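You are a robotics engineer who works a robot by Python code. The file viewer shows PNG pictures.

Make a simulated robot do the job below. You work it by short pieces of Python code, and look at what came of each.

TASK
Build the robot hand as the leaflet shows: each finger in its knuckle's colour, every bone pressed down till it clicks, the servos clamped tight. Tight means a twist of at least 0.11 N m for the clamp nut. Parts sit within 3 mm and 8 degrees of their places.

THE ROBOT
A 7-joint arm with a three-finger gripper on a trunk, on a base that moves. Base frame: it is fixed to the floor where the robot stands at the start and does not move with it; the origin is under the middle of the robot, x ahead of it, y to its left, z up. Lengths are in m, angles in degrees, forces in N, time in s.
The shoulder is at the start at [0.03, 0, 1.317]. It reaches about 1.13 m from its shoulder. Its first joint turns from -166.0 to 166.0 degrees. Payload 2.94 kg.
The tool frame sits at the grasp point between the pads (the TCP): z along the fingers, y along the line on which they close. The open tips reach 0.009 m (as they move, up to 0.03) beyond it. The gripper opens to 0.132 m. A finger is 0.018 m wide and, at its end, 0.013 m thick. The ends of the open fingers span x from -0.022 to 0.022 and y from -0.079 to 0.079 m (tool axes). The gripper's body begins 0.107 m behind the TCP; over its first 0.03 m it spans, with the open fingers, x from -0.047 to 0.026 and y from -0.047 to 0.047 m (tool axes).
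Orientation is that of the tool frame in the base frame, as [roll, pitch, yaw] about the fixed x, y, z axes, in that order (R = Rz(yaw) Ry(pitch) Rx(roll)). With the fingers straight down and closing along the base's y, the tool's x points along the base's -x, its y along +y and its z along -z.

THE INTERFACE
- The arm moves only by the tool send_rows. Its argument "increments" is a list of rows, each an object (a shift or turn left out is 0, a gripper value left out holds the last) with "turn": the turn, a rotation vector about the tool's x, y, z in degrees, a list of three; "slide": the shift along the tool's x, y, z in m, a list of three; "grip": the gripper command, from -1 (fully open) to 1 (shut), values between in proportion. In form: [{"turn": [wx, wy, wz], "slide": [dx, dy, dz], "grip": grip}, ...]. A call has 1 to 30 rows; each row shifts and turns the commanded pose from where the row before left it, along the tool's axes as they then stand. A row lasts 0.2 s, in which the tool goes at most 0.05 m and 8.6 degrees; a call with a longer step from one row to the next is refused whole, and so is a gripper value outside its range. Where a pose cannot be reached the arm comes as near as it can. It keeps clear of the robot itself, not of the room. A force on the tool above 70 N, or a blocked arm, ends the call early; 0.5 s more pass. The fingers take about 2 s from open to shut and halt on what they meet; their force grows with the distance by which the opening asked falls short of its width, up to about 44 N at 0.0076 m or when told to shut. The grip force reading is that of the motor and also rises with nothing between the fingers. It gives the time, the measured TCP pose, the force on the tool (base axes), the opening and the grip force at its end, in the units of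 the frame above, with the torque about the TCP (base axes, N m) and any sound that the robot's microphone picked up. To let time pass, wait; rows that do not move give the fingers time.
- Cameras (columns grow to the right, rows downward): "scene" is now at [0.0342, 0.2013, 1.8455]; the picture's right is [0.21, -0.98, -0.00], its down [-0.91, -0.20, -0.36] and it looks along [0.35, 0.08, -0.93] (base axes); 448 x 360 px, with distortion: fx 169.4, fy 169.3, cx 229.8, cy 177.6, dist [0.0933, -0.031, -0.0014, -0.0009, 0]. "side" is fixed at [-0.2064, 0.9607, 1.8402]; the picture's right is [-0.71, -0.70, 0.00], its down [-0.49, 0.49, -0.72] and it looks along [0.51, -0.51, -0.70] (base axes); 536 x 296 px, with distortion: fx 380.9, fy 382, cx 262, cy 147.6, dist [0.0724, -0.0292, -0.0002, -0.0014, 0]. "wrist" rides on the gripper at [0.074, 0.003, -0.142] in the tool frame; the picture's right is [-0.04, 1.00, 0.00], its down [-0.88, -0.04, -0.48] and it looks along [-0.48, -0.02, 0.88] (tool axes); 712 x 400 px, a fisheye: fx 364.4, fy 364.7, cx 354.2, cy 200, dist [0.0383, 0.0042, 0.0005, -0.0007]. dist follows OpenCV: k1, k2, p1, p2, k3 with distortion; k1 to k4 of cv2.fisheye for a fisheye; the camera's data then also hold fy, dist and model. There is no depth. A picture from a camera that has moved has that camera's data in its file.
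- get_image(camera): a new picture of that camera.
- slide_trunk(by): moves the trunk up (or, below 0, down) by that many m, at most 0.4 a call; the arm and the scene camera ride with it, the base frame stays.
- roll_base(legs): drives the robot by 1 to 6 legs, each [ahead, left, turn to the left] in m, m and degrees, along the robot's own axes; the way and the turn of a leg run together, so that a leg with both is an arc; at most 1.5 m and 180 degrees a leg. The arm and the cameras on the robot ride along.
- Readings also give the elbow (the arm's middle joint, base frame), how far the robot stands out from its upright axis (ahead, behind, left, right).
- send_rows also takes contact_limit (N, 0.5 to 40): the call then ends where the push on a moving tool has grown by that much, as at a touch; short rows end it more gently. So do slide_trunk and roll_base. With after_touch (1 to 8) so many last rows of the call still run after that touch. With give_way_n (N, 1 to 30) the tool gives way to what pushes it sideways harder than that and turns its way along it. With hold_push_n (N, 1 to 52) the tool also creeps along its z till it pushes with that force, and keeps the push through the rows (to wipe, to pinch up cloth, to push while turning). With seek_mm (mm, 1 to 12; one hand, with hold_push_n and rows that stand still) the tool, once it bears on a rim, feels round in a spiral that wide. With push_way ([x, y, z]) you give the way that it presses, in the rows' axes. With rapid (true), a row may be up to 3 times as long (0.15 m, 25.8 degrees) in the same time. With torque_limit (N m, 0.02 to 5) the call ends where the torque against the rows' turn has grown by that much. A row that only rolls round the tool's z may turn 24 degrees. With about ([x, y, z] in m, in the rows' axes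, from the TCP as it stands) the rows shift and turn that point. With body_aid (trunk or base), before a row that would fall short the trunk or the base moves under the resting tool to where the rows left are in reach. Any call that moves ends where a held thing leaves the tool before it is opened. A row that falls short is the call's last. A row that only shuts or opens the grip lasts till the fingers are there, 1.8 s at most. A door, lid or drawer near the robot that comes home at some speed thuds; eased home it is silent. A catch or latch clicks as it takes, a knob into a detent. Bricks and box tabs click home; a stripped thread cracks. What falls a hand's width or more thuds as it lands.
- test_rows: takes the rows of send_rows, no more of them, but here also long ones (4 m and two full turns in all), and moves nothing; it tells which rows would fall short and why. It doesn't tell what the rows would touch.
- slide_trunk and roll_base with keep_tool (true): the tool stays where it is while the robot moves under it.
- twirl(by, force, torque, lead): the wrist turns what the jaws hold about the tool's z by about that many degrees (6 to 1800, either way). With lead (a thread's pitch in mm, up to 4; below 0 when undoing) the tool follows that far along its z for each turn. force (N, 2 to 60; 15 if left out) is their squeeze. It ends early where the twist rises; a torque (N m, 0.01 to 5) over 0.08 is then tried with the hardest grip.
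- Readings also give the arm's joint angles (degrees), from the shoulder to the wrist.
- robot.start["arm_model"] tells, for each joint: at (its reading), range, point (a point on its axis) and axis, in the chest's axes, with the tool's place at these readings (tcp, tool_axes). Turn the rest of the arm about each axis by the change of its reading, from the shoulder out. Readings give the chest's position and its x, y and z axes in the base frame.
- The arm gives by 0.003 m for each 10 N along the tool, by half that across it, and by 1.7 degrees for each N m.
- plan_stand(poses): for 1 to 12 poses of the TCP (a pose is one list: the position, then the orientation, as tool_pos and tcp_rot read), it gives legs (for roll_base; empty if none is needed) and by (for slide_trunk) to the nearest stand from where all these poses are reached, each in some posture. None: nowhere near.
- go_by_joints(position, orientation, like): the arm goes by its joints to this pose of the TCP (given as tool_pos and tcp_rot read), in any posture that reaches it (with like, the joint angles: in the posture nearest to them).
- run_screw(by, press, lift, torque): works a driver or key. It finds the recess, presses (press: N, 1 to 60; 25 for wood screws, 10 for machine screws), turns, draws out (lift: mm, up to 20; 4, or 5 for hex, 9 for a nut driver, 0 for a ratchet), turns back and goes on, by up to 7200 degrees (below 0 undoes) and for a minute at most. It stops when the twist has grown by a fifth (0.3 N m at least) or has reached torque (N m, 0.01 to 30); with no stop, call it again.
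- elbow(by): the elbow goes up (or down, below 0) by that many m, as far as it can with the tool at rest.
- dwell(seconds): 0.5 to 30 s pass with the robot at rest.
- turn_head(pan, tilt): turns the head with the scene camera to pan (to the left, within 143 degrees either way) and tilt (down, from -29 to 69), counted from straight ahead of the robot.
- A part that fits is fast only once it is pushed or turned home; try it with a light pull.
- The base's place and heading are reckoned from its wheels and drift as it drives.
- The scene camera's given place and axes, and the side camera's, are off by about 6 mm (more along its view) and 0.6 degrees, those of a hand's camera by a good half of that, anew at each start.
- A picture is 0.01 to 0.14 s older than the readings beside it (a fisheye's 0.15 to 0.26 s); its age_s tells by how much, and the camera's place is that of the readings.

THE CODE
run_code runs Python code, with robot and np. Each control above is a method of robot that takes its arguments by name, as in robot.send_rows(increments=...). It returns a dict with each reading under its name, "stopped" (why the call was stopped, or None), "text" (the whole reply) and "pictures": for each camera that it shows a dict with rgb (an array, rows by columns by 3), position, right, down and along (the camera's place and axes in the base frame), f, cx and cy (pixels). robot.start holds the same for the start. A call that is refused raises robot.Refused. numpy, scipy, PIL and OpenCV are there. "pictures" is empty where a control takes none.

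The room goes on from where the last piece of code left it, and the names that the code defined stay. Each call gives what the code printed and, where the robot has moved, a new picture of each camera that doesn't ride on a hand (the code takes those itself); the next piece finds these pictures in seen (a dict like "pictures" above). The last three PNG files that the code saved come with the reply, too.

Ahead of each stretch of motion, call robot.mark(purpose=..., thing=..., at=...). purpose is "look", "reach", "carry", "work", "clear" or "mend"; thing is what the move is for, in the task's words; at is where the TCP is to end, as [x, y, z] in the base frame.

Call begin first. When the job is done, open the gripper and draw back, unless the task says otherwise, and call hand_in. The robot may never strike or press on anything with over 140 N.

Request:
begin()

```text
The code runs in /workdir/runs/start0.
clock: 0.0
tool_pos: [0.4972, -0.2048, 1.0943]
tcp_rot: [-180.0, -0.1, -180.0]
contact_force: [-0.4, 0.7, 0.6]
torque: [0.03, -0.01, -0.02]
finger_gap: 0.1317
grasp_force: 0.1
joint angles: [23.9, 11.1, 31.5, 100.8, 0.1, 36.5, -24.0]
elbow: [0.2397, -0.0906, 1.6764]
trunk travel left (down, up): [-0.381, 0.159]
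robot x, y, heading: [-0.0014, 0.0002, -0.1]
stands out: [0.562, 0.27, 0.286, 0.293]
chest position: [0.0038, -0.0012, 1.3156]
chest axes: [[1.0, 0.0, -0.004], [0.0, 1.0, 0.0006], [0.004, -0.0006, 1.0]]
head pan, tilt: [12.3, 68.8]
at 0 s; pictures: scene, side
```

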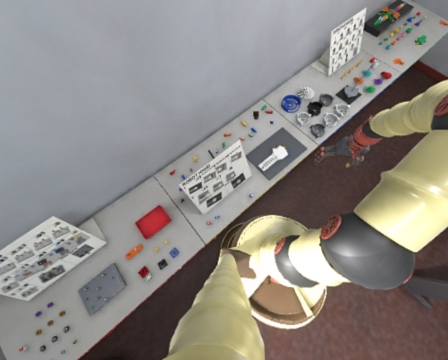

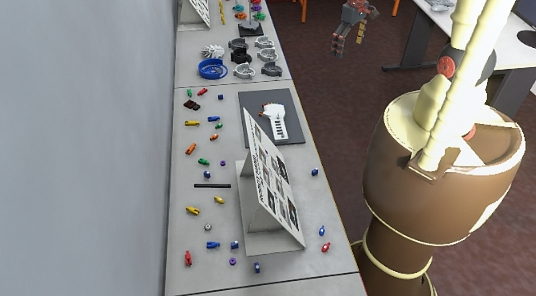

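```python
import numpy as np, cv2, json
from PIL import Image
print(robot.start.keys())
for k,v in robot.start.items():
    if k not in('pictures',): print(k, v)
for k,p in robot.start['pictures'].items():
    print(k,{a:b for a,b in p.items() if a!='rgb'})
def up(p,name,s=3,box=None):
    im=p['rgb'] if isinstance(p,dict) else p
    if box: im=im[box[1]:box[3],box[0]:box[2]]
    Image.fromarray(im).resize((int(im.shape[1]*s),int(im.shape[0]*s)),Image.LANCZOS).save(name)
up(robot.start['pictures']['scene'],'a.png',3)
up(robot.start['pictures']['side'],'b.png',3)
w=robot.get_image(camera='wrist')
print(w.keys()); print(w['text'])
up(w['pictures']['wrist'],'c.png',2)
```

```text
dict_keys(['stopped', 'text', 'clock', 'tool_pos', 'tcp_rot', 'contact_force', 'torque', 'finger_gap', 'grasp_force', 'joint angles', 'elbow', 'trunk travel left (down, up)', 'robot x, y, heading', 'stands out', 'chest position', 'chest axes', 'head pan, tilt', 'pictures', 'arm_model'])
stopped None
text clock: 0.0
tool_pos: [0.4972, -0.2048, 1.0943]
tcp_rot: [-180.0, -0.1, -180.0]
contact_force: [-0.4, 0.7, 0.6]
torque: [0.03, -0.01, -0.02]
finger_gap: 0.1317
grasp_force: 0.1
joint angles: [23.9, 11.1, 31.5, 100.8, 0.1, 36.5, -24.0]
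elbow: [0.2397, -0.0906, 1.6764]
trunk travel left (down, up): [-0.381, 0.159]
robot x, y, heading: [-0.0014, 0.0002, -0.1]
stands out: [0.562, 0.27, 0.286, 0.293]
chest position: [0.0038, -0.0012, 1.3156]
chest axes: [[1.0, 0.0, -0.004], [0.0, 1.0, 0.0006], [0.004, -0.0006, 1.0]]
head pan, tilt: [12.3, 68.8]
clock 0.0
tool_pos [0.4972, -0.2048, 1.0943]
tcp_rot [-180.0, -0.1, -180.0]
contact_force [-0.4, 0.7, 0.6]
torque [0.03, -0.01, -0.02]
finger_gap 0.1317
grasp_force 0.1
joint angles [23.9, 11.1, 31.5, 100.8, 0.1, 36.5, -24.0]
elbow [0.2397, -0.0906, 1.6764]
trunk travel left (down, up) [-0.381, 0.159]
robot x, y, heading [-0.0014, 0.0002, -0.1]
stands out [0.562, 0.27, 0.286, 0.293]
chest position [0.0038, -0.0012, 1.3156]
chest axes [[1.0, 0.0, -0.004], [0.0, 1.0, 0.0006], [0.004, -0.0006, 1.0]]
head pan, tilt [12.3, 68.8]
arm_model {'at': [23.87, 11.09, 31.47, 100.76, 0.11, 36.52, -23.96], 'range': [[-164.0, 164.0], [-84.0, 118.0], [-26.0, 95.0], [2.0, 147.0], [-164.0, 164.0], [-115.0, 115.0], [-172.0, 172.0]], 'point': [[0.0254, 0.0007, -0.1768], [0.0247, 0.0008, 0.0012], [0.0631, -0.0165, 0.2208], [0.2289, -0.09, 0.3581], [0.3319, -0.1355, 0.2774], [0.4861, -0.2035, 0.0529], [0.4866, -0.2035, -0.0171]], 'axis': [[0.004, -0.0006, -1.0], [0.4047, 0.9145, 0.0011], [0.4047, 0.9145, 0.0011], [0.4047, 0.9145, 0.0011], [0.5494, -0.2421, -0.7997], [0.406, 0.9139, 0.0022], [0.007, -0.0007, -1.0]], 'slides': [False, False, False, False, False, False, False], 'tcp': [0.488, -0.2036, -0.2151], 'tool_axes': [[-1.0, 0.0, -0.007], [0.0, 1.0, -0.0007], [0.007, -0.0007, -1.0]]}
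scene {'position': array([0.0342, 0.2013, 1.8455]), 'right': array([ 0.2134, -0.977 , -0.0014]), 'down': array([-0.912 , -0.1986, -0.3588]), 'along': array([ 0.3503,  0.0778, -0.9334]), 'f': 169.4, 'cx': 229.8, 'cy': 177.6, 'fy': 169.3, 'dist': array([ 0.0933, -0.031 , -0.0014, -0.0009,  0.    ]), 'model': 'radial', 'age_s': 0.124}
wrist {'position': array([ 0.4223, -0.2007,  1.2366]), 'right': array([0.0442, 0.9991, 0.002 ]), 'down': array([ 0.8796, -0.0398,  0.4741]), 'along': array([ 0.4737, -0.0192, -0.8804]), 'f': 364.4, 'cx': 354.2, 'cy': 200.0, 'fy': 364.7, 'dist': array([ 0.0383,  0.0042,  0.0005, -0.0007]), 'model': 'fisheye', 'age_s': 0.247}
side {'position': array([-0.2064,  0.9607,  1.8402]), 'right': array([-0.7107, -0.7035,  0.    ]), 'down': array([-0.489 ,  0.494 , -0.7189]), 'along': array([ 0.5057, -0.5109, -0.6952]), 'f': 380.9, 'cx': 262.0, 'cy': 147.6, 'fy': 382.0, 'dist': array([ 0.0724, -0.0292, -0.0002, -0.0014,  0.    ]), 'model': 'radial', 'age_s': 0.115}
dict_keys(['stopped', 'text', 'taken', 'pictures'])
taken
at 0 s; pictures: a.png, b.png, c.png
```

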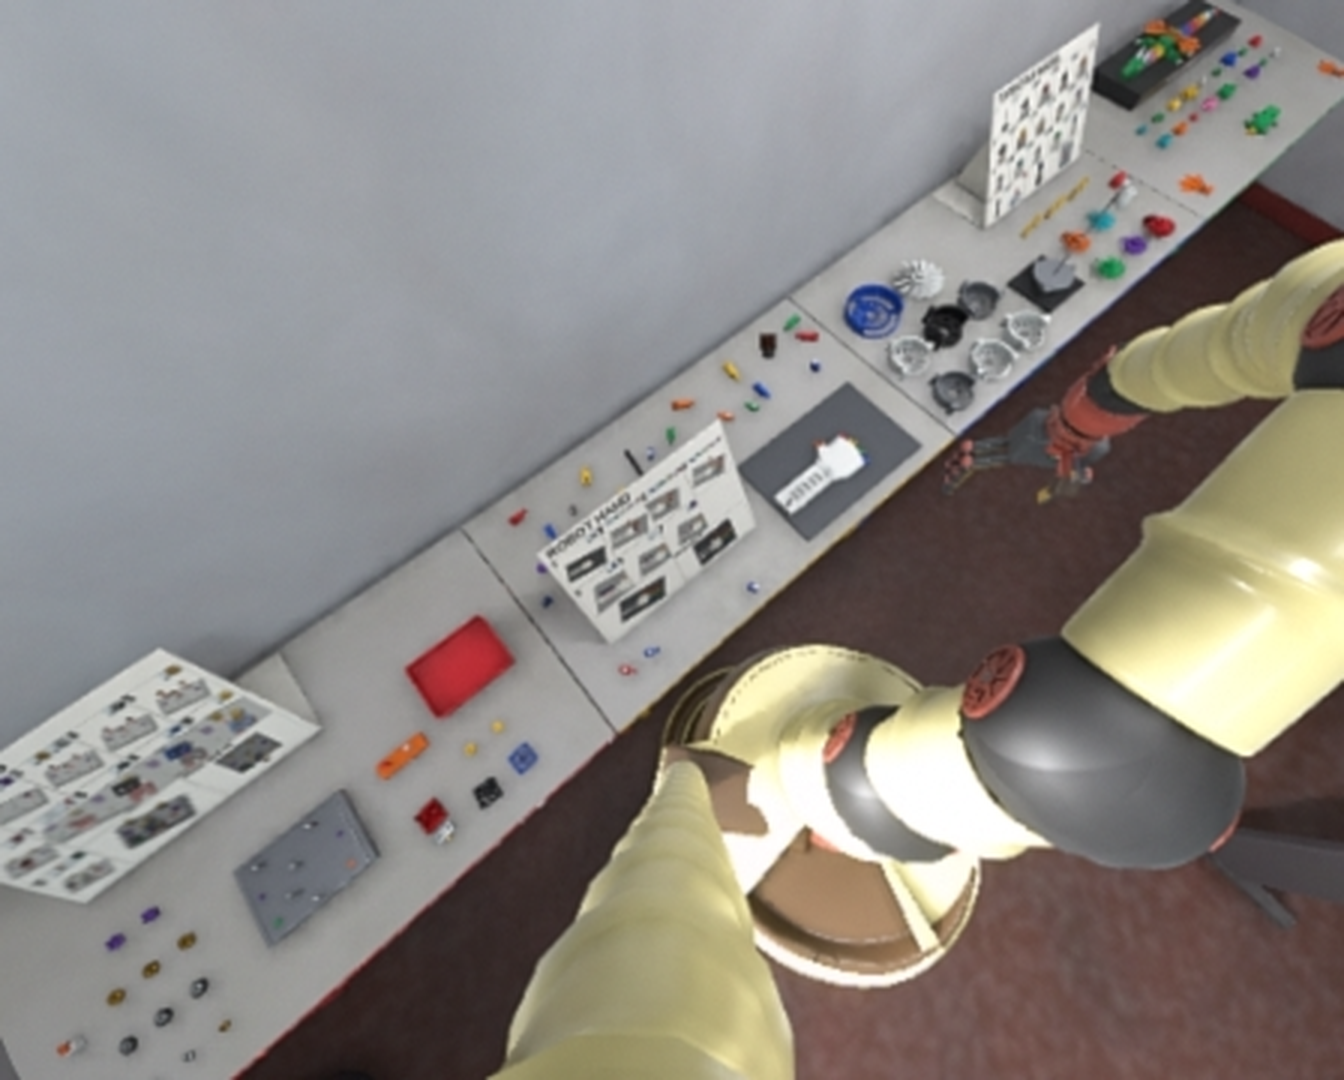

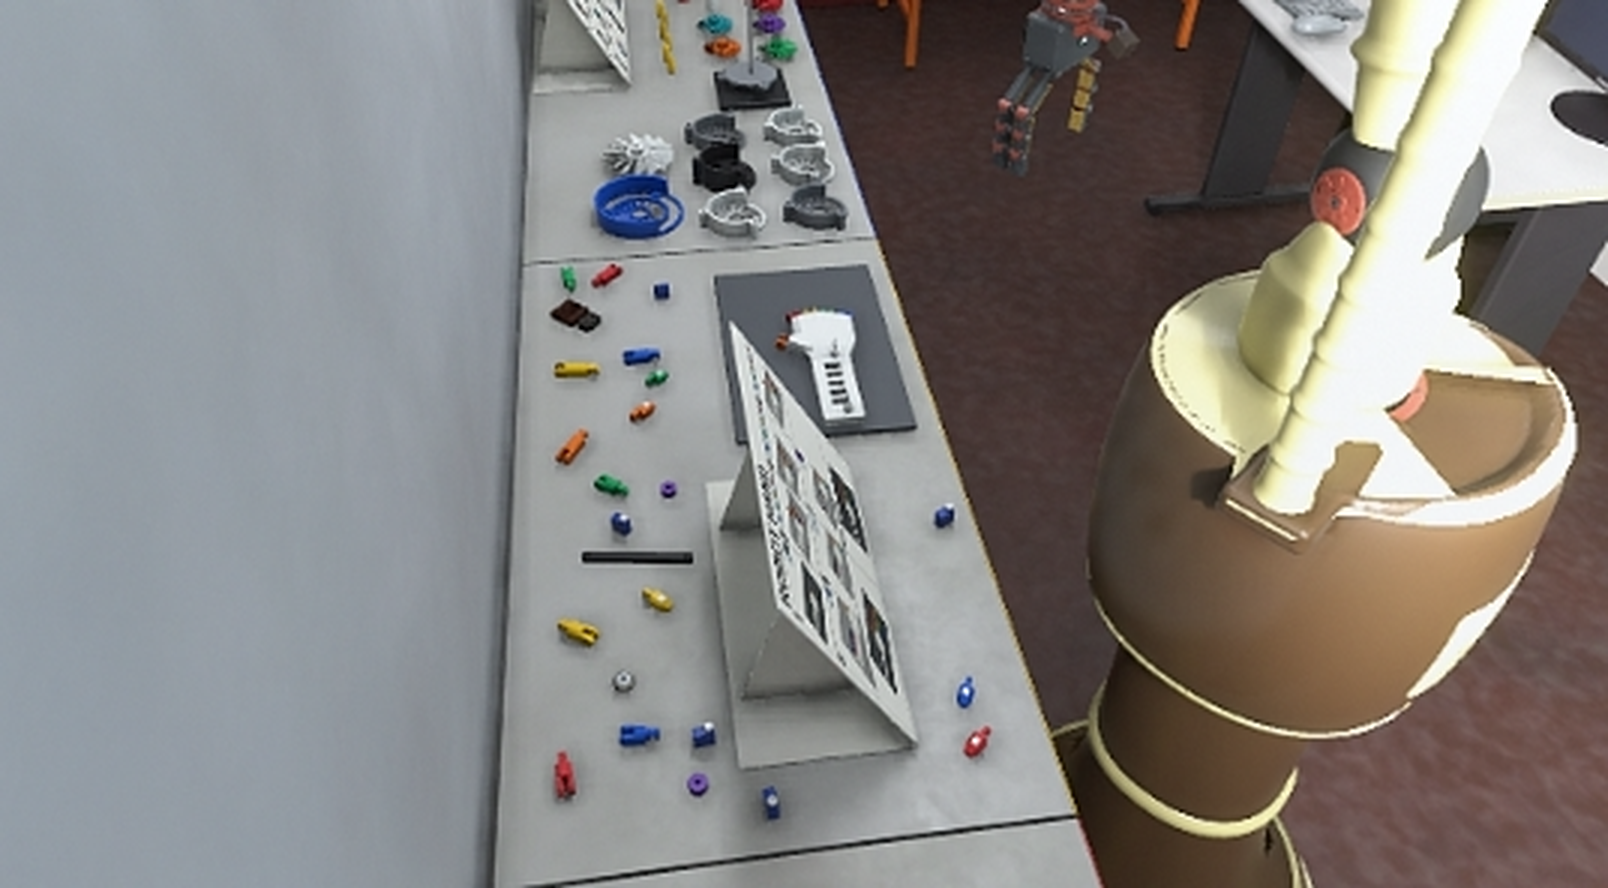

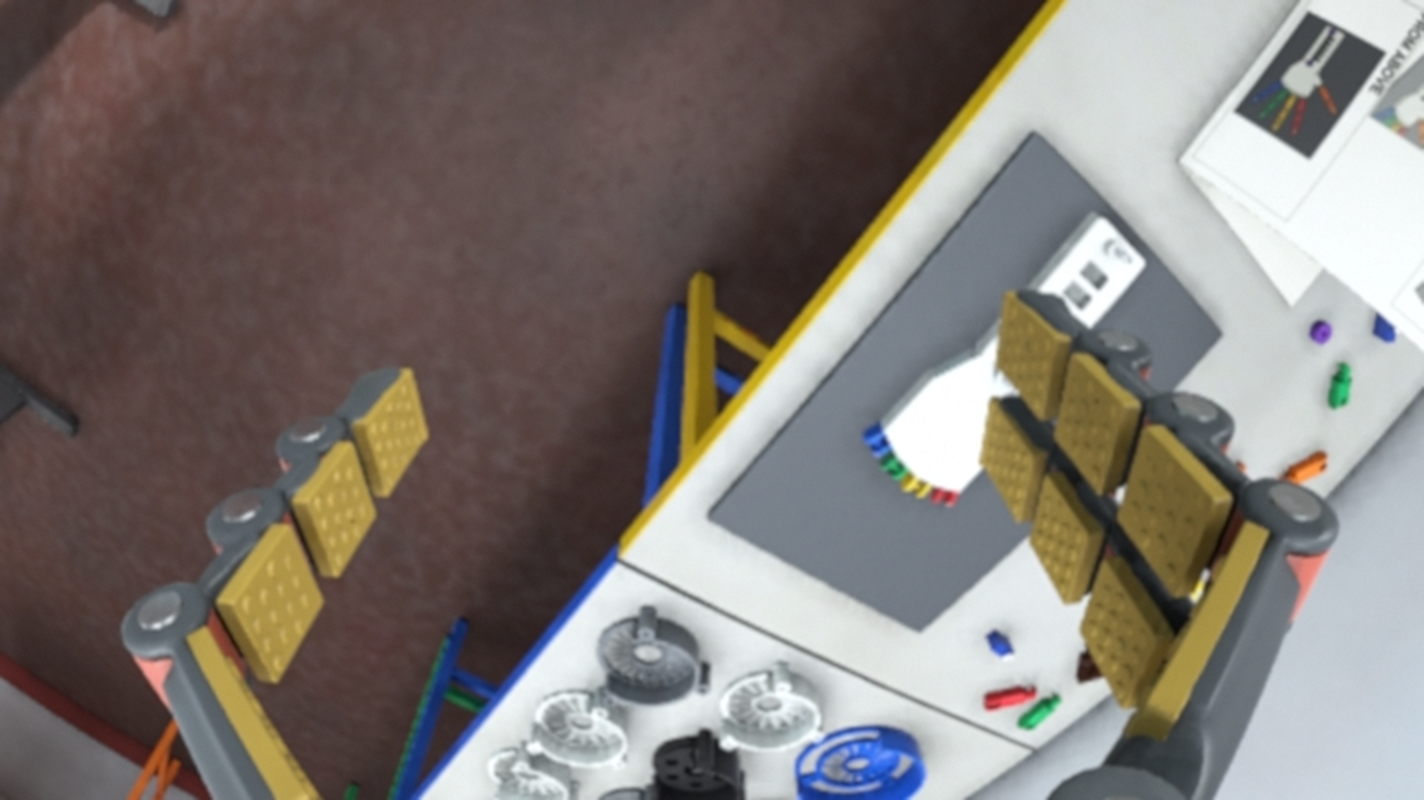

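```python
from scipy.spatial.transform import Rotation as Rot
from scipy.optimize import least_squares
def K(p): return np.array([[p['f'],0,p['cx']],[0,p.get('fy',p['f']),p['cy']],[0,0,1.]])
def Rc(p): return np.array([p['right'],p['down'],p['along']],float)
def rays(p,uv):
    uv=np.array(uv,float).reshape(-1,1,2)
    if p['model']=='fisheye': n=cv2.fisheye.undistortPoints(uv,K(p),np.array(p['dist'],float))
    else: n=cv2.undistortPointsIter(uv,K(p),np.array(p['dist'],float),None,None,(cv2.TERM_CRITERIA_COUNT|cv2.TERM_CRITERIA_EPS,100,1e-9))
    n=n.reshape(-1,2); d=np.c_[n,np.ones(len(n))]@Rc(p)
    return d/np.linalg.norm(d,axis=1)[:,None]
def proj(p,X):
    X=np.array(X,float).reshape(-1,3); c=(X-p['position'])@Rc(p).T
    if p['model']=='fisheye':
        r=np.hypot(c[:,0],c[:,1]); th=np.arctan2(r,c[:,2]); k=p['dist']
        td=th*(1+k[0]*th**2+k[1]*th**4+k[2]*th**6+k[3]*th**8); s=td/np.maximum(r,1e-12)
        return np.c_[p['f']*c[:,0]*s+p['cx'],p['fy']*c[:,1]*s+p['cy']]
    x=c[:,0]/c[:,2];y=c[:,1]/c[:,2];r2=x*x+y*y;k=p['dist']
    q=1+k[0]*r2+k[1]*r2**2+k[4]*r2**3
    xd=x*q+2*k[2]*x*y+k[3]*(r2+2*x*x); yd=y*q+k[2]*(r2+2*y*y)+2*k[3]*x*y
    return np.c_[p['f']*xd+p['cx'],p['fy']*yd+p['cy']]
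def onz(p,uv,z):
    d=rays(p,uv); t=(z-p['position'][2])/d[:,2]; return p['position']+d*t[:,None]
def tri(obs):
    A=np.zeros((3,3));b=np.zeros(3);L=[]
    for p,uv in obs:
        d=rays(p,uv)[0];M=np.eye(3)-np.outer(d,d);A+=M;b+=M@p['position'];L.append((M,p['position']))
    X=np.linalg.solve(A,b); return X,[round(float(np.linalg.norm(M@(X-o))),4) for M,o in L]
S0=robot.start['pictures']['scene'];D0=robot.start['pictures']['side'];W0=w['pictures']['wrist']
def u(x,y,s): return ((x+.5)/s-.5,(y+.5)/s-.5)
np.set_printoptions(precision=4,suppress=True,linewidth=150)
pts={'mat far-front':[(S0,u(921,444,3)),(D0,u(866,265,3)),(W0,u(709,517,2))],
'mat far-back':[(S0,u(848,382,3)),(D0,u(714,275,3)),(W0,u(921,631,2))],
'mat near-front':[(S0,u(808,540,3)),(D0,u(916,427,3)),(W0,u(1035,132,2))],
'table corner front far':[(S0,u(951,434,3)),(D0,u(875,239,3)),(W0,u(620,558,2))],
'table corner back far':[(S0,u(789,298,3)),(D0,u(524,265,3)),(W0,u(1036,750,2))],
'table corner front near':[(S0,u(615,735,3)),(D0,u(1075,816,3))],
'leaf top far':[(S0,u(720,421,3)),(D0,u(731,322,3))],
'leaf top near':[(S0,u(537,553,3)),(D0,u(779,606,3))],
'leaf bot near':[(S0,u(610,642,3)),(D0,u(915,743,3))],
'leaf bot far':[(S0,u(757,524,3)),(W0,u(1181,160,2))],
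}
for k,v in pts.items(): print(k,*tri(v))
```

```text
mat far-front [ 0.7813 -0.2098  0.7636] [0.0103, 0.0059, 0.0063]
mat far-back [ 0.9288 -0.0174  0.7655] [0.0074, 0.0032, 0.0049]
mat near-front [0.4811 0.0216 0.7589] [0.0068, 0.0061, 0.0029]
table corner front far [ 0.8294 -0.2851  0.7544] [0.0148, 0.0069, 0.01]
table corner back far [1.1777 0.1699 0.7552] [0.007, 0.0025, 0.0058]
table corner front near [-0.0051  0.3454  0.7593] [0.0017, 0.0017]
leaf top far [0.5753 0.2635 1.0246] [0.0008, 0.0008]
leaf top near [0.2495 0.5144 1.0244] [0.0035, 0.0035]
leaf bot near [0.1616 0.4017 0.7693] [0.0045, 0.0045]
leaf bot far [0.4979 0.1463 0.7553] [0.0019, 0.0019]
at 0 s; pictures: none, as the robot has not moved
```

```python
A=np.array([0.798,-0.603,0]);A/=np.linalg.norm(A);N=np.array([-A[1],A[0],0]);Z=np.array([0,0,1.])
def T(a,n,z): return a*A+n*N+z*Z
def Ti(X): X=np.array(X); return np.stack([X@A,X@N,X@Z],-1)
last=dict(robot.start)
def cur(): return np.array(last['tool_pos'],float),Rot.from_euler('xyz',last['tcp_rot'],degrees=True)
def upd(r):
    for k,v in r.items():
        if k!='pictures': last[k]=v
    return r
def brief(r):
    print('t',r.get('clock'),'stop',r['stopped'],'pos',r['tool_pos'],'anz',Ti(r['tool_pos']),'rot',r['tcp_rot'],'F',r['contact_force'],'Tq',r['torque'],'gap',r['finger_gap'],'gf',r['grasp_force'],'q',r['joint angles'])
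    known=('clock','tool_pos','tcp_rot','contact_force','torque','finger_gap','grasp_force','joint angles','elbow','trunk travel','robot x','stands out','chest','head pan')
    for l in r['text'].split('\n'):
        if l.strip() and not l.startswith(known): print('  >>',l)
def Rtool(az,tilt=0,roll=0):
    # az: table-frame direction (deg from +A toward +N) in which the camera looks (= -tool x); tilt: tool z leans that way
    d=np.cos(np.radians(az))*A+np.sin(np.radians(az))*N
    x=-d;z=-Z;y=np.cross(z,x)
    return Rot.from_matrix(np.array([x,y,z]).T)*Rot.from_euler('y',-tilt,degrees=True)*Rot.from_euler('x',roll,degrees=True)
def mkrows(poses,p,R,grips=None):
    rows=[]
    for i,(p2,R2) in enumerate(poses):
        row={'slide':[float(v) for v in R.inv().apply(p2-p)],'turn':[float(v) for v in (R.inv()*R2).as_rotvec(degrees=True)]}
        if grips is not None and grips[i] is not None: row['grip']=float(grips[i])
        rows.append(row);p,R=p2,R2
    return rows
def path(wps,p,R,v=0.04,wv=7.5,blend=0.04,ease=True):
    # wps: list of (pos,Rot or None); rounded polyline, even speed with eased ends
    P=[p]+[np.array(a,float) for a,b in wps];Rs=[R]
    for a,b in wps: Rs.append(b if b is not None else Rs[-1])
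    ps=[];rv=[]
    dense=[]
    for i in range(len(P)-1):
        d=np.linalg.norm(P[i+1]-P[i]);rot=(Rs[i].inv()*Rs[i+1]).as_rotvec()
        L=max(d/v,np.degrees(np.linalg.norm(rot))/wv,1e-3);m=max(2,int(np.ceil(L*20)))
        for k in range(m):
            s=k/m;dense.append((P[i]+(P[i+1]-P[i])*s,Rs[i]*Rot.from_rotvec(rot*s)))
    dense.append((P[-1],Rs[-1]))
    X=np.array([d[0] for d in dense]);Q=np.array([d[1].as_quat() for d in dense])
    for i in range(1,len(Q)):
        if Q[i]@Q[i-1]<0:Q[i]*=-1
    h=int(min(blend/v*20,(len(X)-1)//2))
    if h>0 and len(wps)>1:
        def sm(Y):
            Yp=np.r_[2*Y[0]-Y[h:0:-1],Y,2*Y[-1]-Y[-2:-h-2:-1]]
            k=np.ones(2*h+1)/(2*h+1);return np.stack([np.convolve(Yp[:,j],k,'valid') for j in range(Y.shape[1])],1)
        X=sm(X);Q=sm(Q);Q/=np.linalg.norm(Q,axis=1)[:,None]
    RR=Rot.from_quat(Q)
    dl=np.maximum(np.linalg.norm(np.diff(X,axis=0),axis=1)/v,np.degrees((RR[:-1].inv()*RR[1:]).magnitude())/wv)+1e-9
    S=np.r_[0,np.cumsum(dl)];L=S[-1]
    n=max(1,int(np.ceil(L)))
    wts=np.ones(n)
    if ease and n>=2:
        wts=np.r_[0.5,np.ones(max(0,int(np.ceil(L-1.25)))),0.5,0.25]
    ss=np.cumsum(wts)/wts.sum()*L
    out=[]
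    for s in ss:
        x=np.array([np.interp(s,S,X[:,j]) for j in range(3)]);q=np.array([np.interp(s,S,Q[:,j]) for j in range(4)])
        out.append((x,Rot.from_quat(q)))
    out[-1]=(P[-1],Rs[-1])
    return out
def test(wps,**k):
    p,R=cur();rows=mkrows([(np.array(a,float),b) for a,b in wps],p,R)
    r=robot.test_rows(increments=rows);print(r['text']);return r
def move(wps,grip=None,v=0.04,wv=7.5,blend=0.04,ease=True,gripat=0,hold=0,quiet=False,**k):
    p,R=cur();ps=path(wps,p,R,v,wv,blend,ease);ps+= [ps[-1]]*hold
    g=[None]*len(ps)
    if grip is not None: g[min(len(ps)-1,int(gripat*len(ps)))]=grip
    rows=mkrows(ps,p,R,g)
    while rows:
        n=len(rows) if len(rows)<=30 else min(30,(len(rows)+1)//2)
        r=upd(robot.send_rows(increments=rows[:n],**k));rows=rows[n:]
        if r['stopped']:break
    if not quiet: brief(r)
    return r
PICS={}
def pic(name,cam='wrist'):
    p=robot.get_image(camera=cam)['pictures'][cam];p=dict(p);p['tcp']=cur();p['base']=last['robot x, y, heading'];PICS[name]=p;return p
camT=np.array([0.074,0.003,-0.142])
def tcp_for_cam(c,R): return np.array(c)-R.apply(camT)
R1=Rtool(90,20)
print(R1.as_matrix())
p1=tcp_for_cam(T(0.10,0.33,1.13),R1);print(Ti(p1))
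test([(T(0.35,0.36,1.10),Rtool(70,10)),(p1,R1)])
```

```text
[[-0.5665 -0.7978  0.2062]
 [-0.7497  0.6029  0.2729]
 [-0.342   0.     -0.9397]]
[0.103  0.4481 1.0219]
every row is in reach
at 0 s; pictures: scene, side
```

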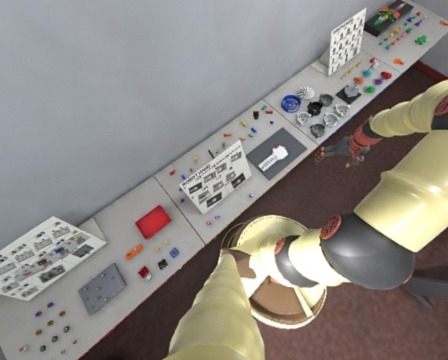

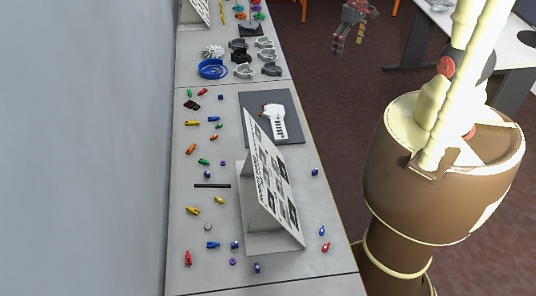

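```python
R1=Rtool(90,13)
p1=tcp_for_cam(T(0.10,0.33,1.11),R1);print(Ti(p1))
robot.mark(purpose='look',thing='leaflet',at=p1.tolist())
r=move([(T(0.36,0.37,1.06),Rtool(150,6)),(p1,R1)],blend=0.08)
P=pic('leaf1');print(P['age_s'])
up(P['rgb'][::-1,::-1],'a.png',2.5)
```

```text
[0.103  0.434  0.9883]
t 6.1 stop None pos [0.342, 0.2857, 0.9908] anz [0.1006 0.4341 0.9908] rot [179.9, 12.8, -127.0] F [-0.5, 0.3, -0.2] Tq [-0.01, 0.03, 0.01] gap 0.1317 gf 0.0 q [-40.4, 2.3, 50.4, 112.2, 51.3, 3.7, -63.5]
  >> joints allow a turn about the tool's z of: [340.0, -150.0]
0.24
at 6 s; pictures: scene, side, a.png
```

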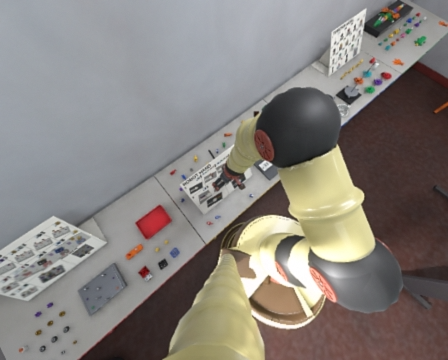

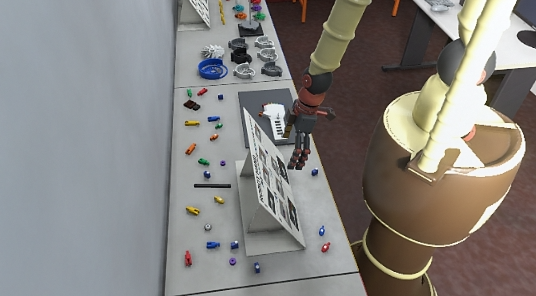

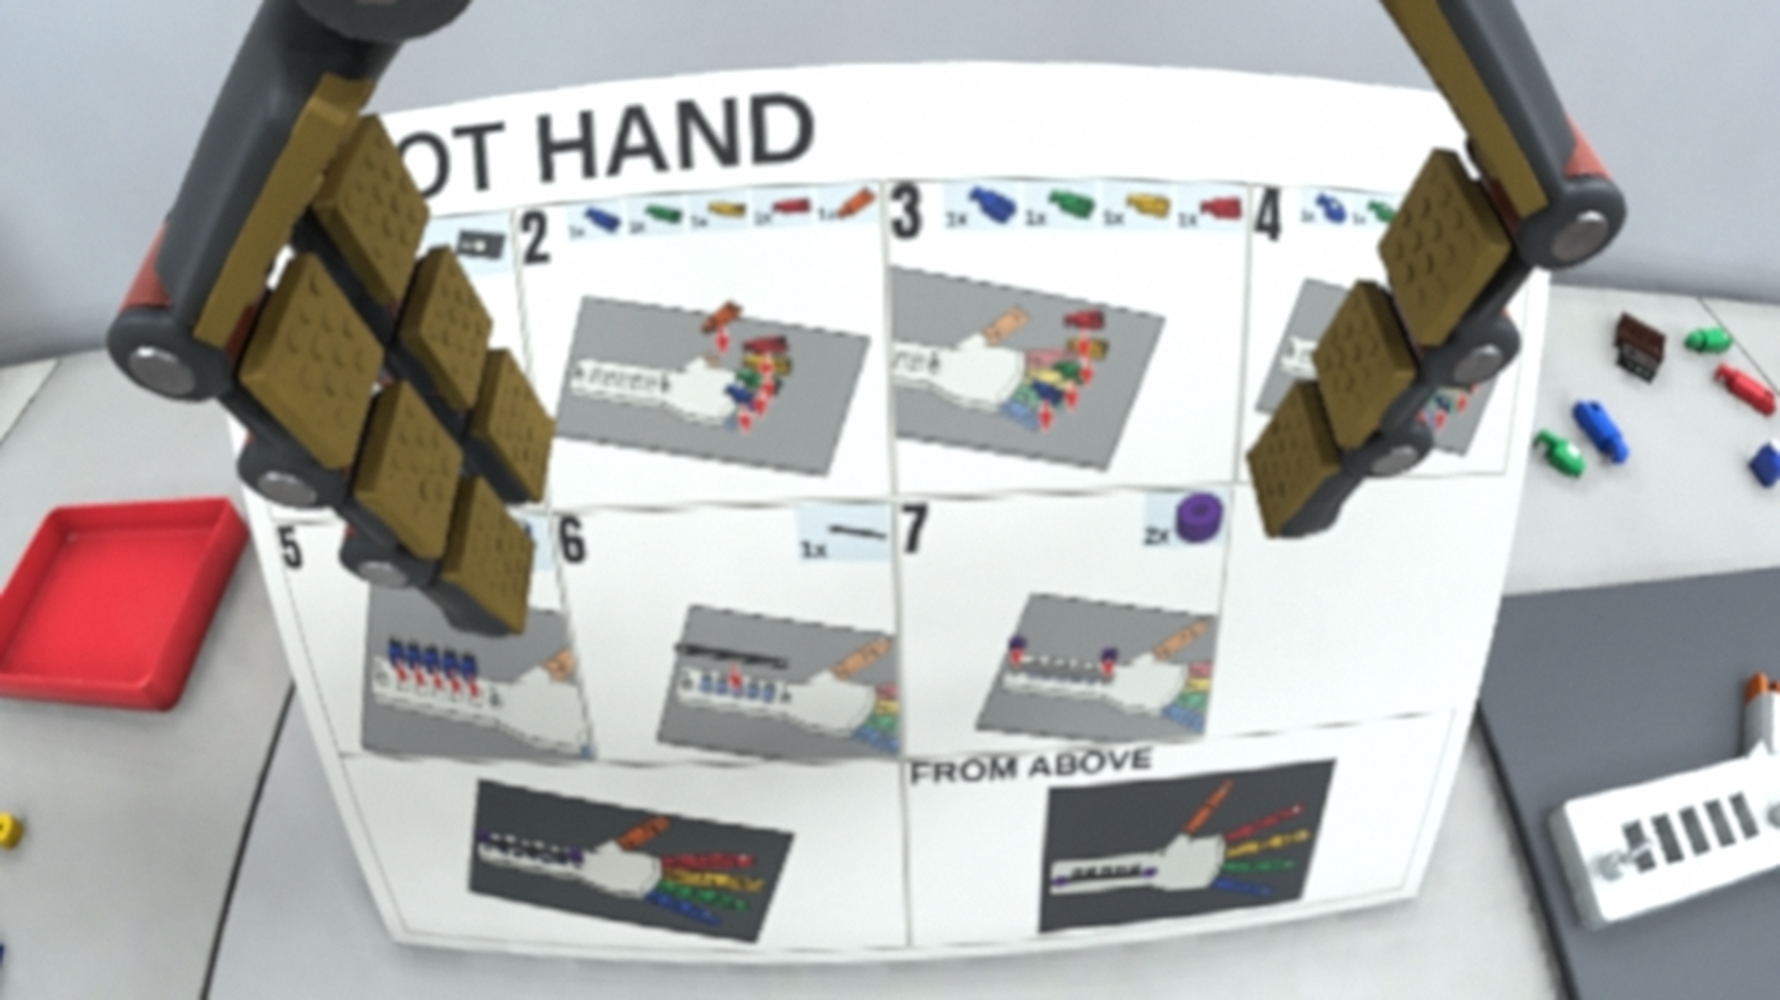

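```python
def picavg(name,n=6,cam='wrist'):
    ims=[]
    for i in range(n):
        p=pic(name,cam);ims.append(p['rgb'].astype(np.float32))
    p['rgbf']=np.mean(ims,0);p['rgb']=np.clip(p['rgbf']+.5,0,255).astype(np.uint8);p['sd']=float(np.std(ims,0).mean());return p
P=picavg('leaf1',10);print(P['sd'])
def rect(p,o,ex,ey,w,h,res,sharp=0):
    nx,ny=int(round(w/res)),int(round(h/res))
    gx,gy=np.meshgrid((np.arange(nx)+.5)*res,(np.arange(ny)+.5)*res)
    X=o+gx[...,None]*ex+gy[...,None]*ey
    uv=proj(p,X.reshape(-1,3)).reshape(ny,nx,2).astype(np.float32)
    src=p.get('rgbf',p['rgb']).astype(np.float32)
    if sharp: src=src+sharp*(src-cv2.GaussianBlur(src,(0,0),1.0))
    return np.clip(cv2.remap(src,uv[...,0],uv[...,1],cv2.INTER_CUBIC),0,255).astype(np.uint8)
dn=T(0,-0.14,-0.265);dn/=np.linalg.norm(dn)
o=T(-0.125,0.557,1.024)
im=rect(P,o-dn*0.005,A,dn,0.45,0.32,0.00025,1.5);Image.fromarray(im).save('a.png')
im=rect(P,o+dn*0.135+A*0.22,A,dn,0.22,0.18,0.00014,1.5);Image.fromarray(im).save('b.png')
im=rect(P,o+dn*0.135,A,dn,0.23,0.18,0.00014,1.5);Image.fromarray(im).save('c.png')
```

```text
8.351789474487305
at 6 s; pictures: a.png, b.png, c.png
```

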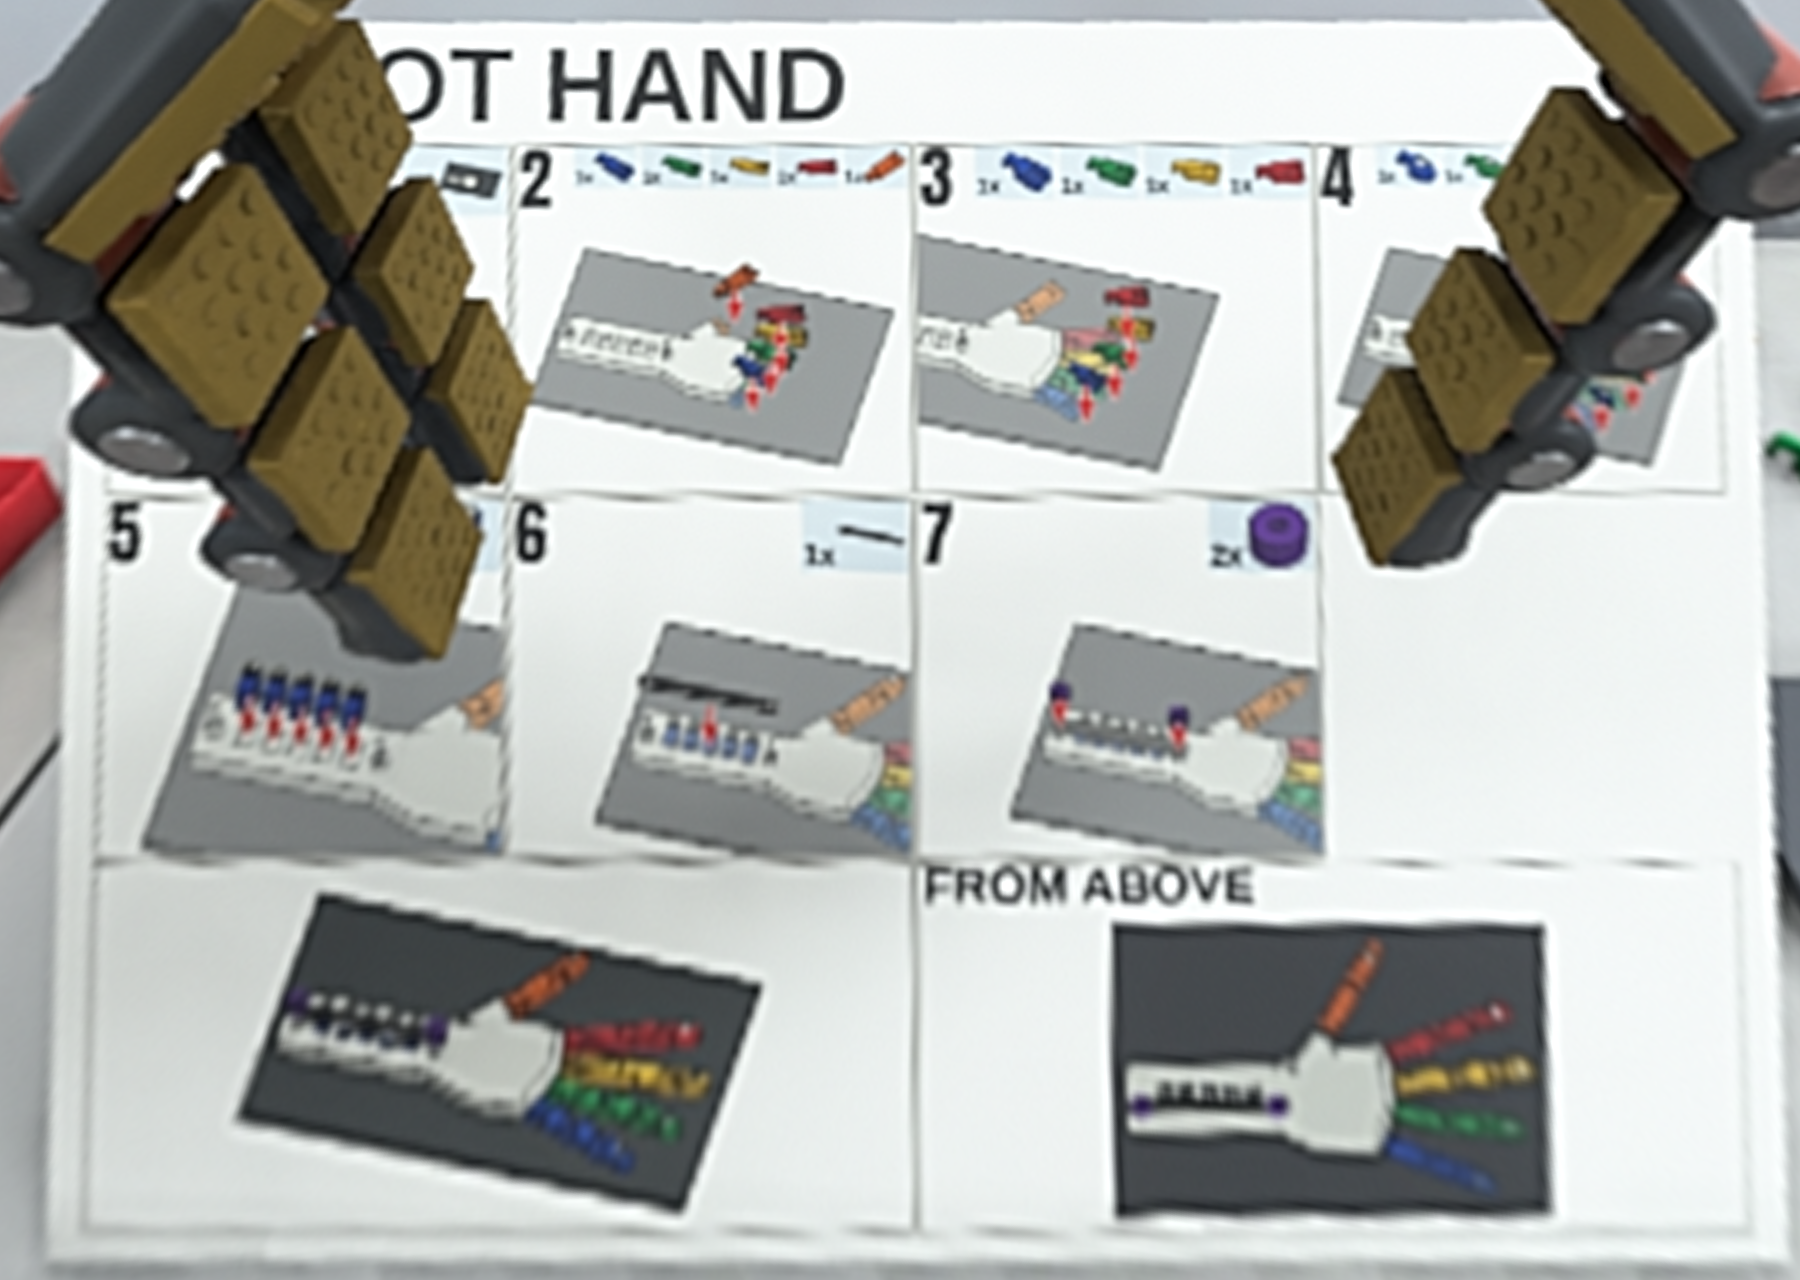

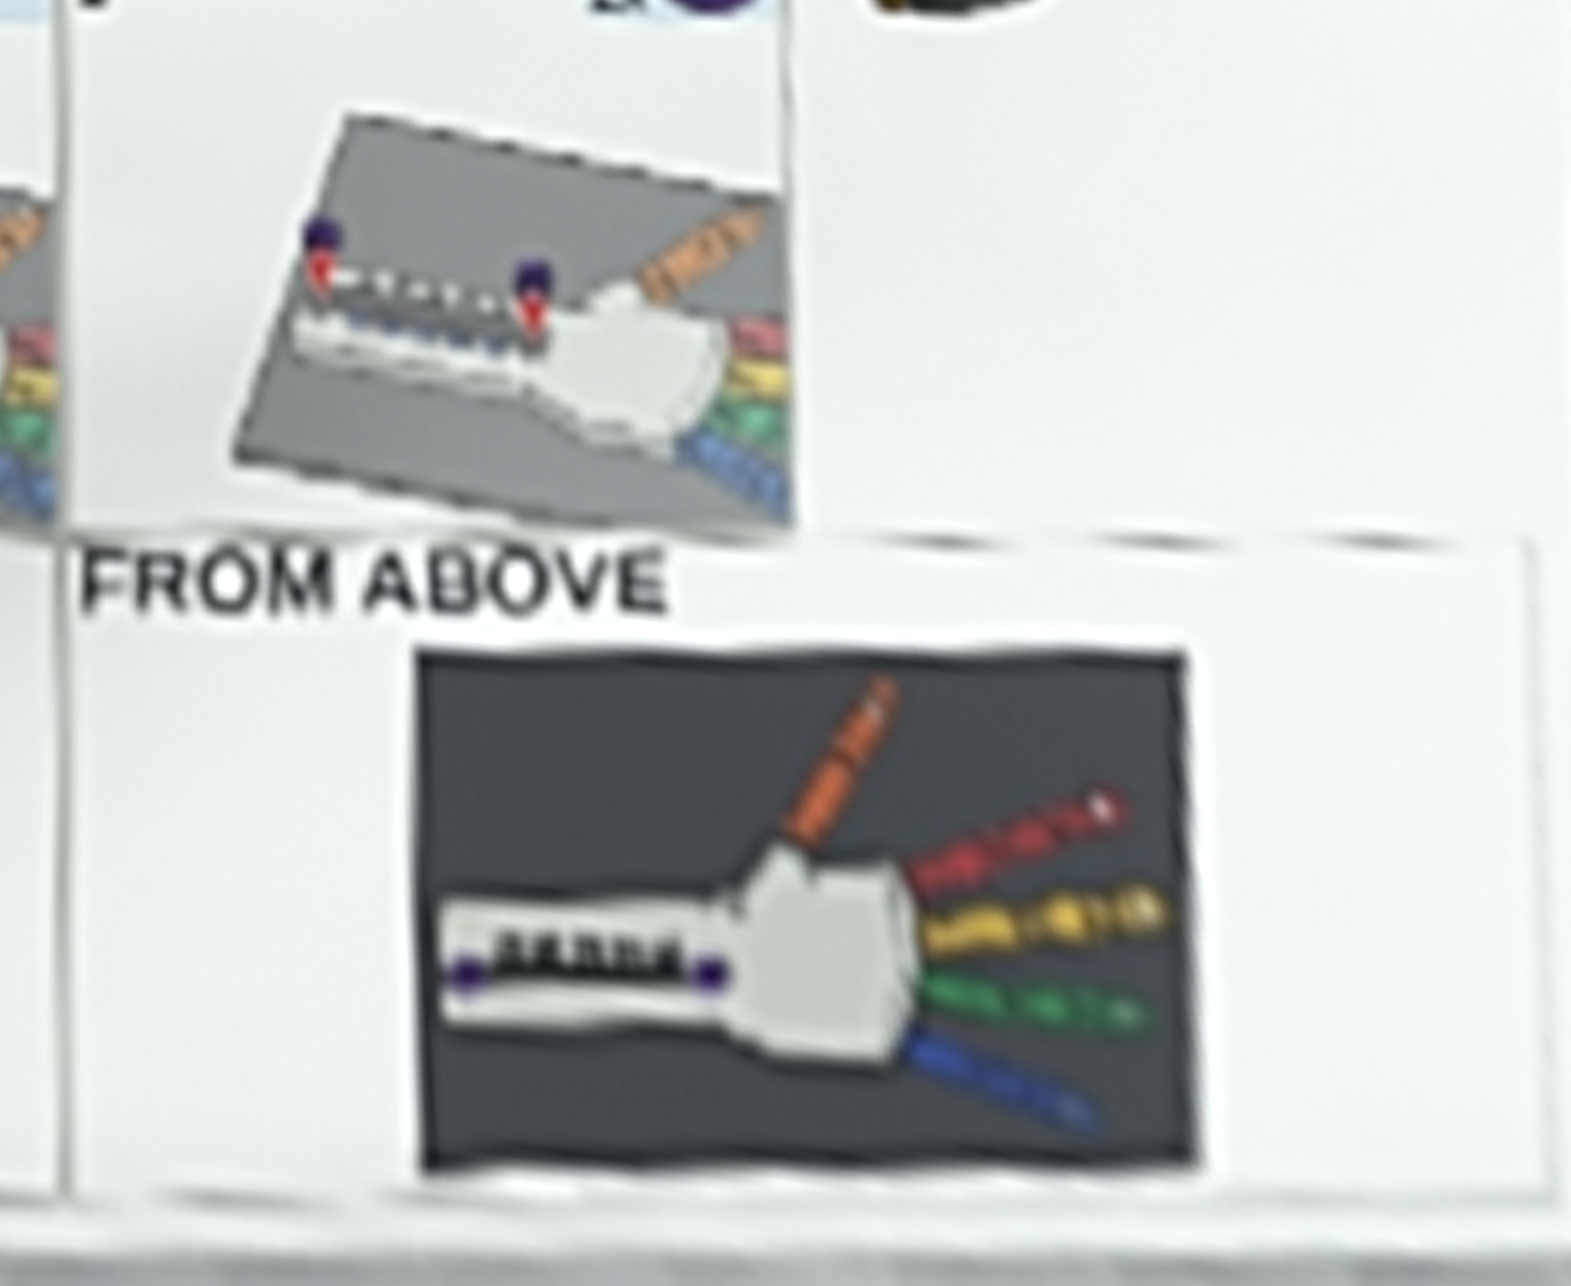

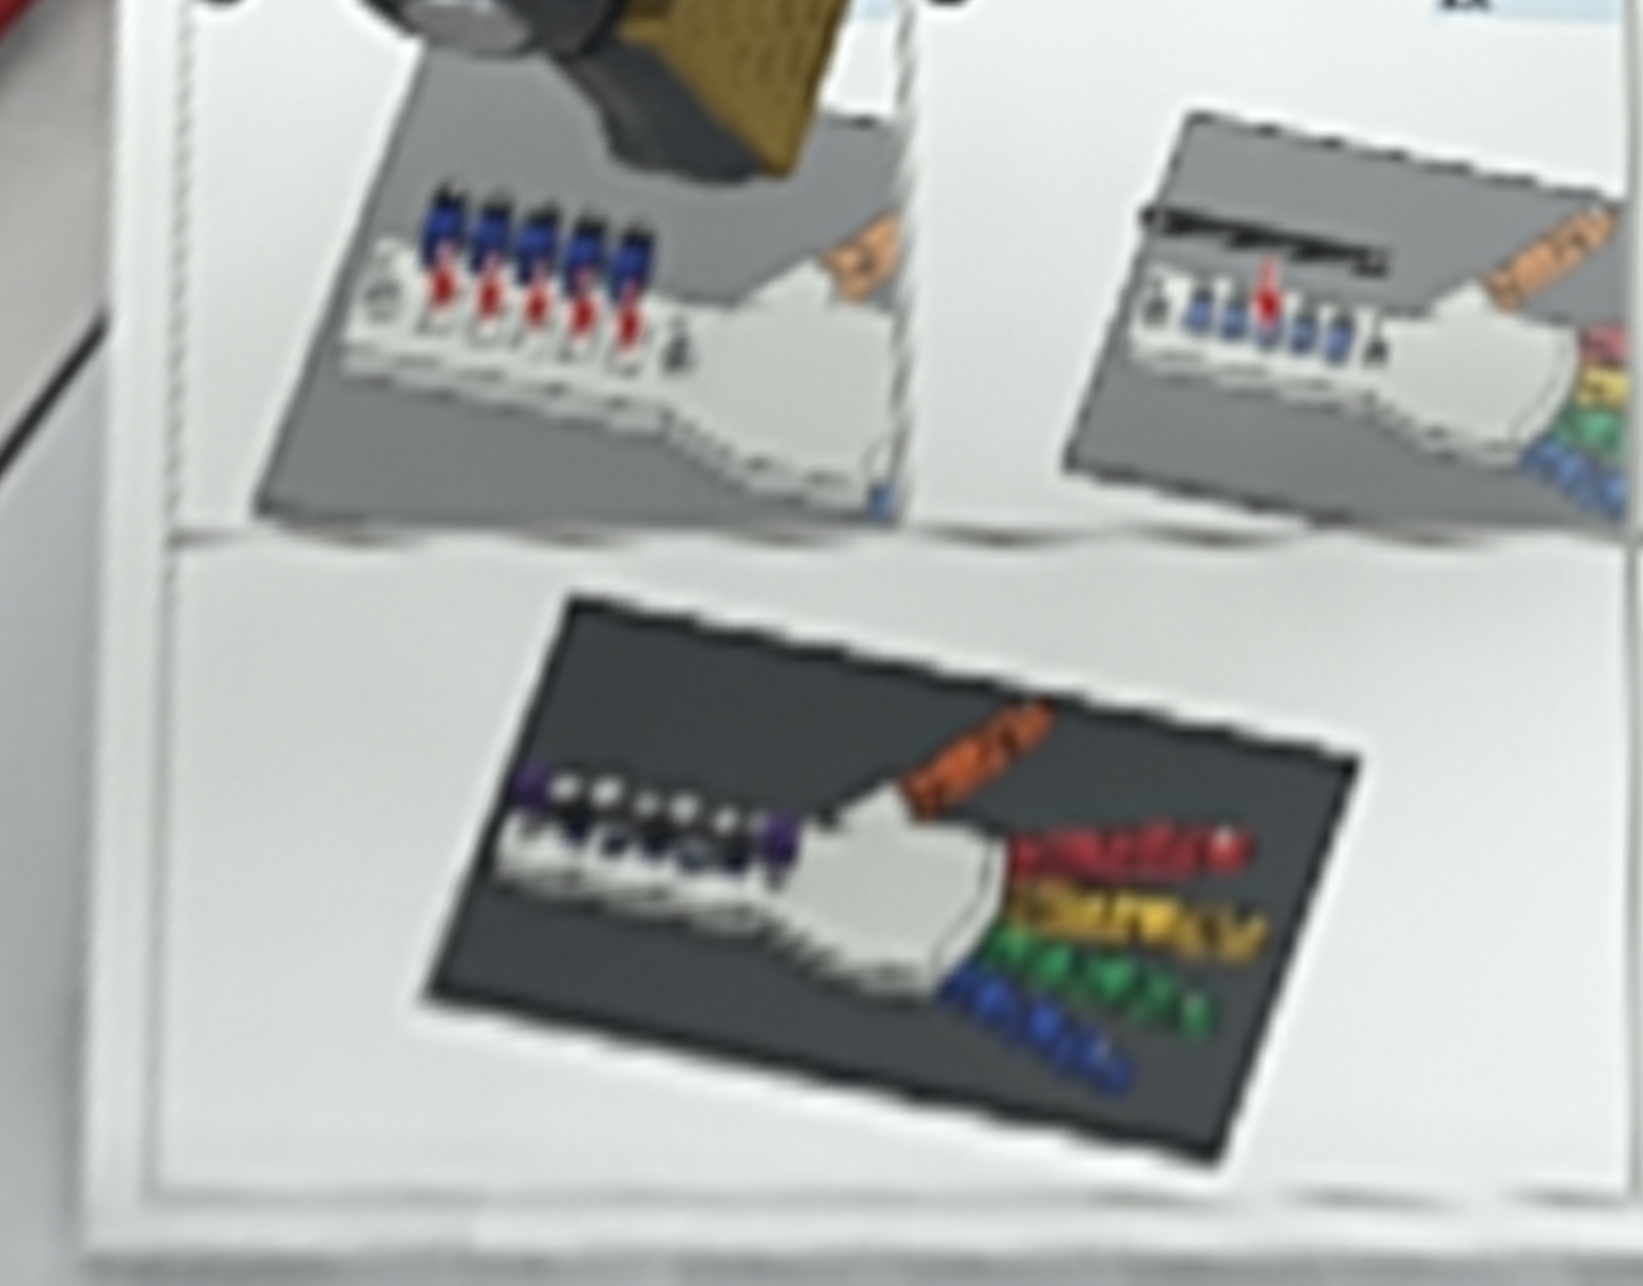

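```python
D=picavg('side1',12,'side');print(D['sd'])
def top(p,a0,a1,n0,n1,z,res,sharp=0.8,grid=None):
    im=rect(p,T(a0,n1,z),A,-N,a1-a0,n1-n0,res,sharp).copy()
    if grid:
        for a in np.arange(np.ceil(a0/grid)*grid,a1,grid):
            x=int((a-a0)/res);cv2.line(im,(x,0),(x,12),(255,0,255),1);cv2.putText(im,'%.3g'%round(a,3),(x+2,24),0,0.45,(255,0,255),1)
            for n in np.arange(np.ceil(n0/grid)*grid,n1,grid):
                y=int((n1-n)/res);cv2.drawMarker(im,(x,y),(255,0,255),cv2.MARKER_CROSS,5,1)
        for n in np.arange(np.ceil(n0/grid)*grid,n1,grid):
            y=int((n1-n)/res);cv2.putText(im,'%.3g'%round(n,3),(2,y-2),0,0.45,(255,0,255),1)
    return im
def sv(im,name='a.png'): Image.fromarray(im).save(name)
sv(top(D,-0.25,0.9,0.25,0.88,0.762,0.00065,grid=0.1))
up(D,'b.png',6,(170,80,370,290))
print(Ti(D['position']))
```

```text
0.7161145806312561
[-0.7439  0.642   1.8402]
at 6 s; pictures: a.png, b.png
```

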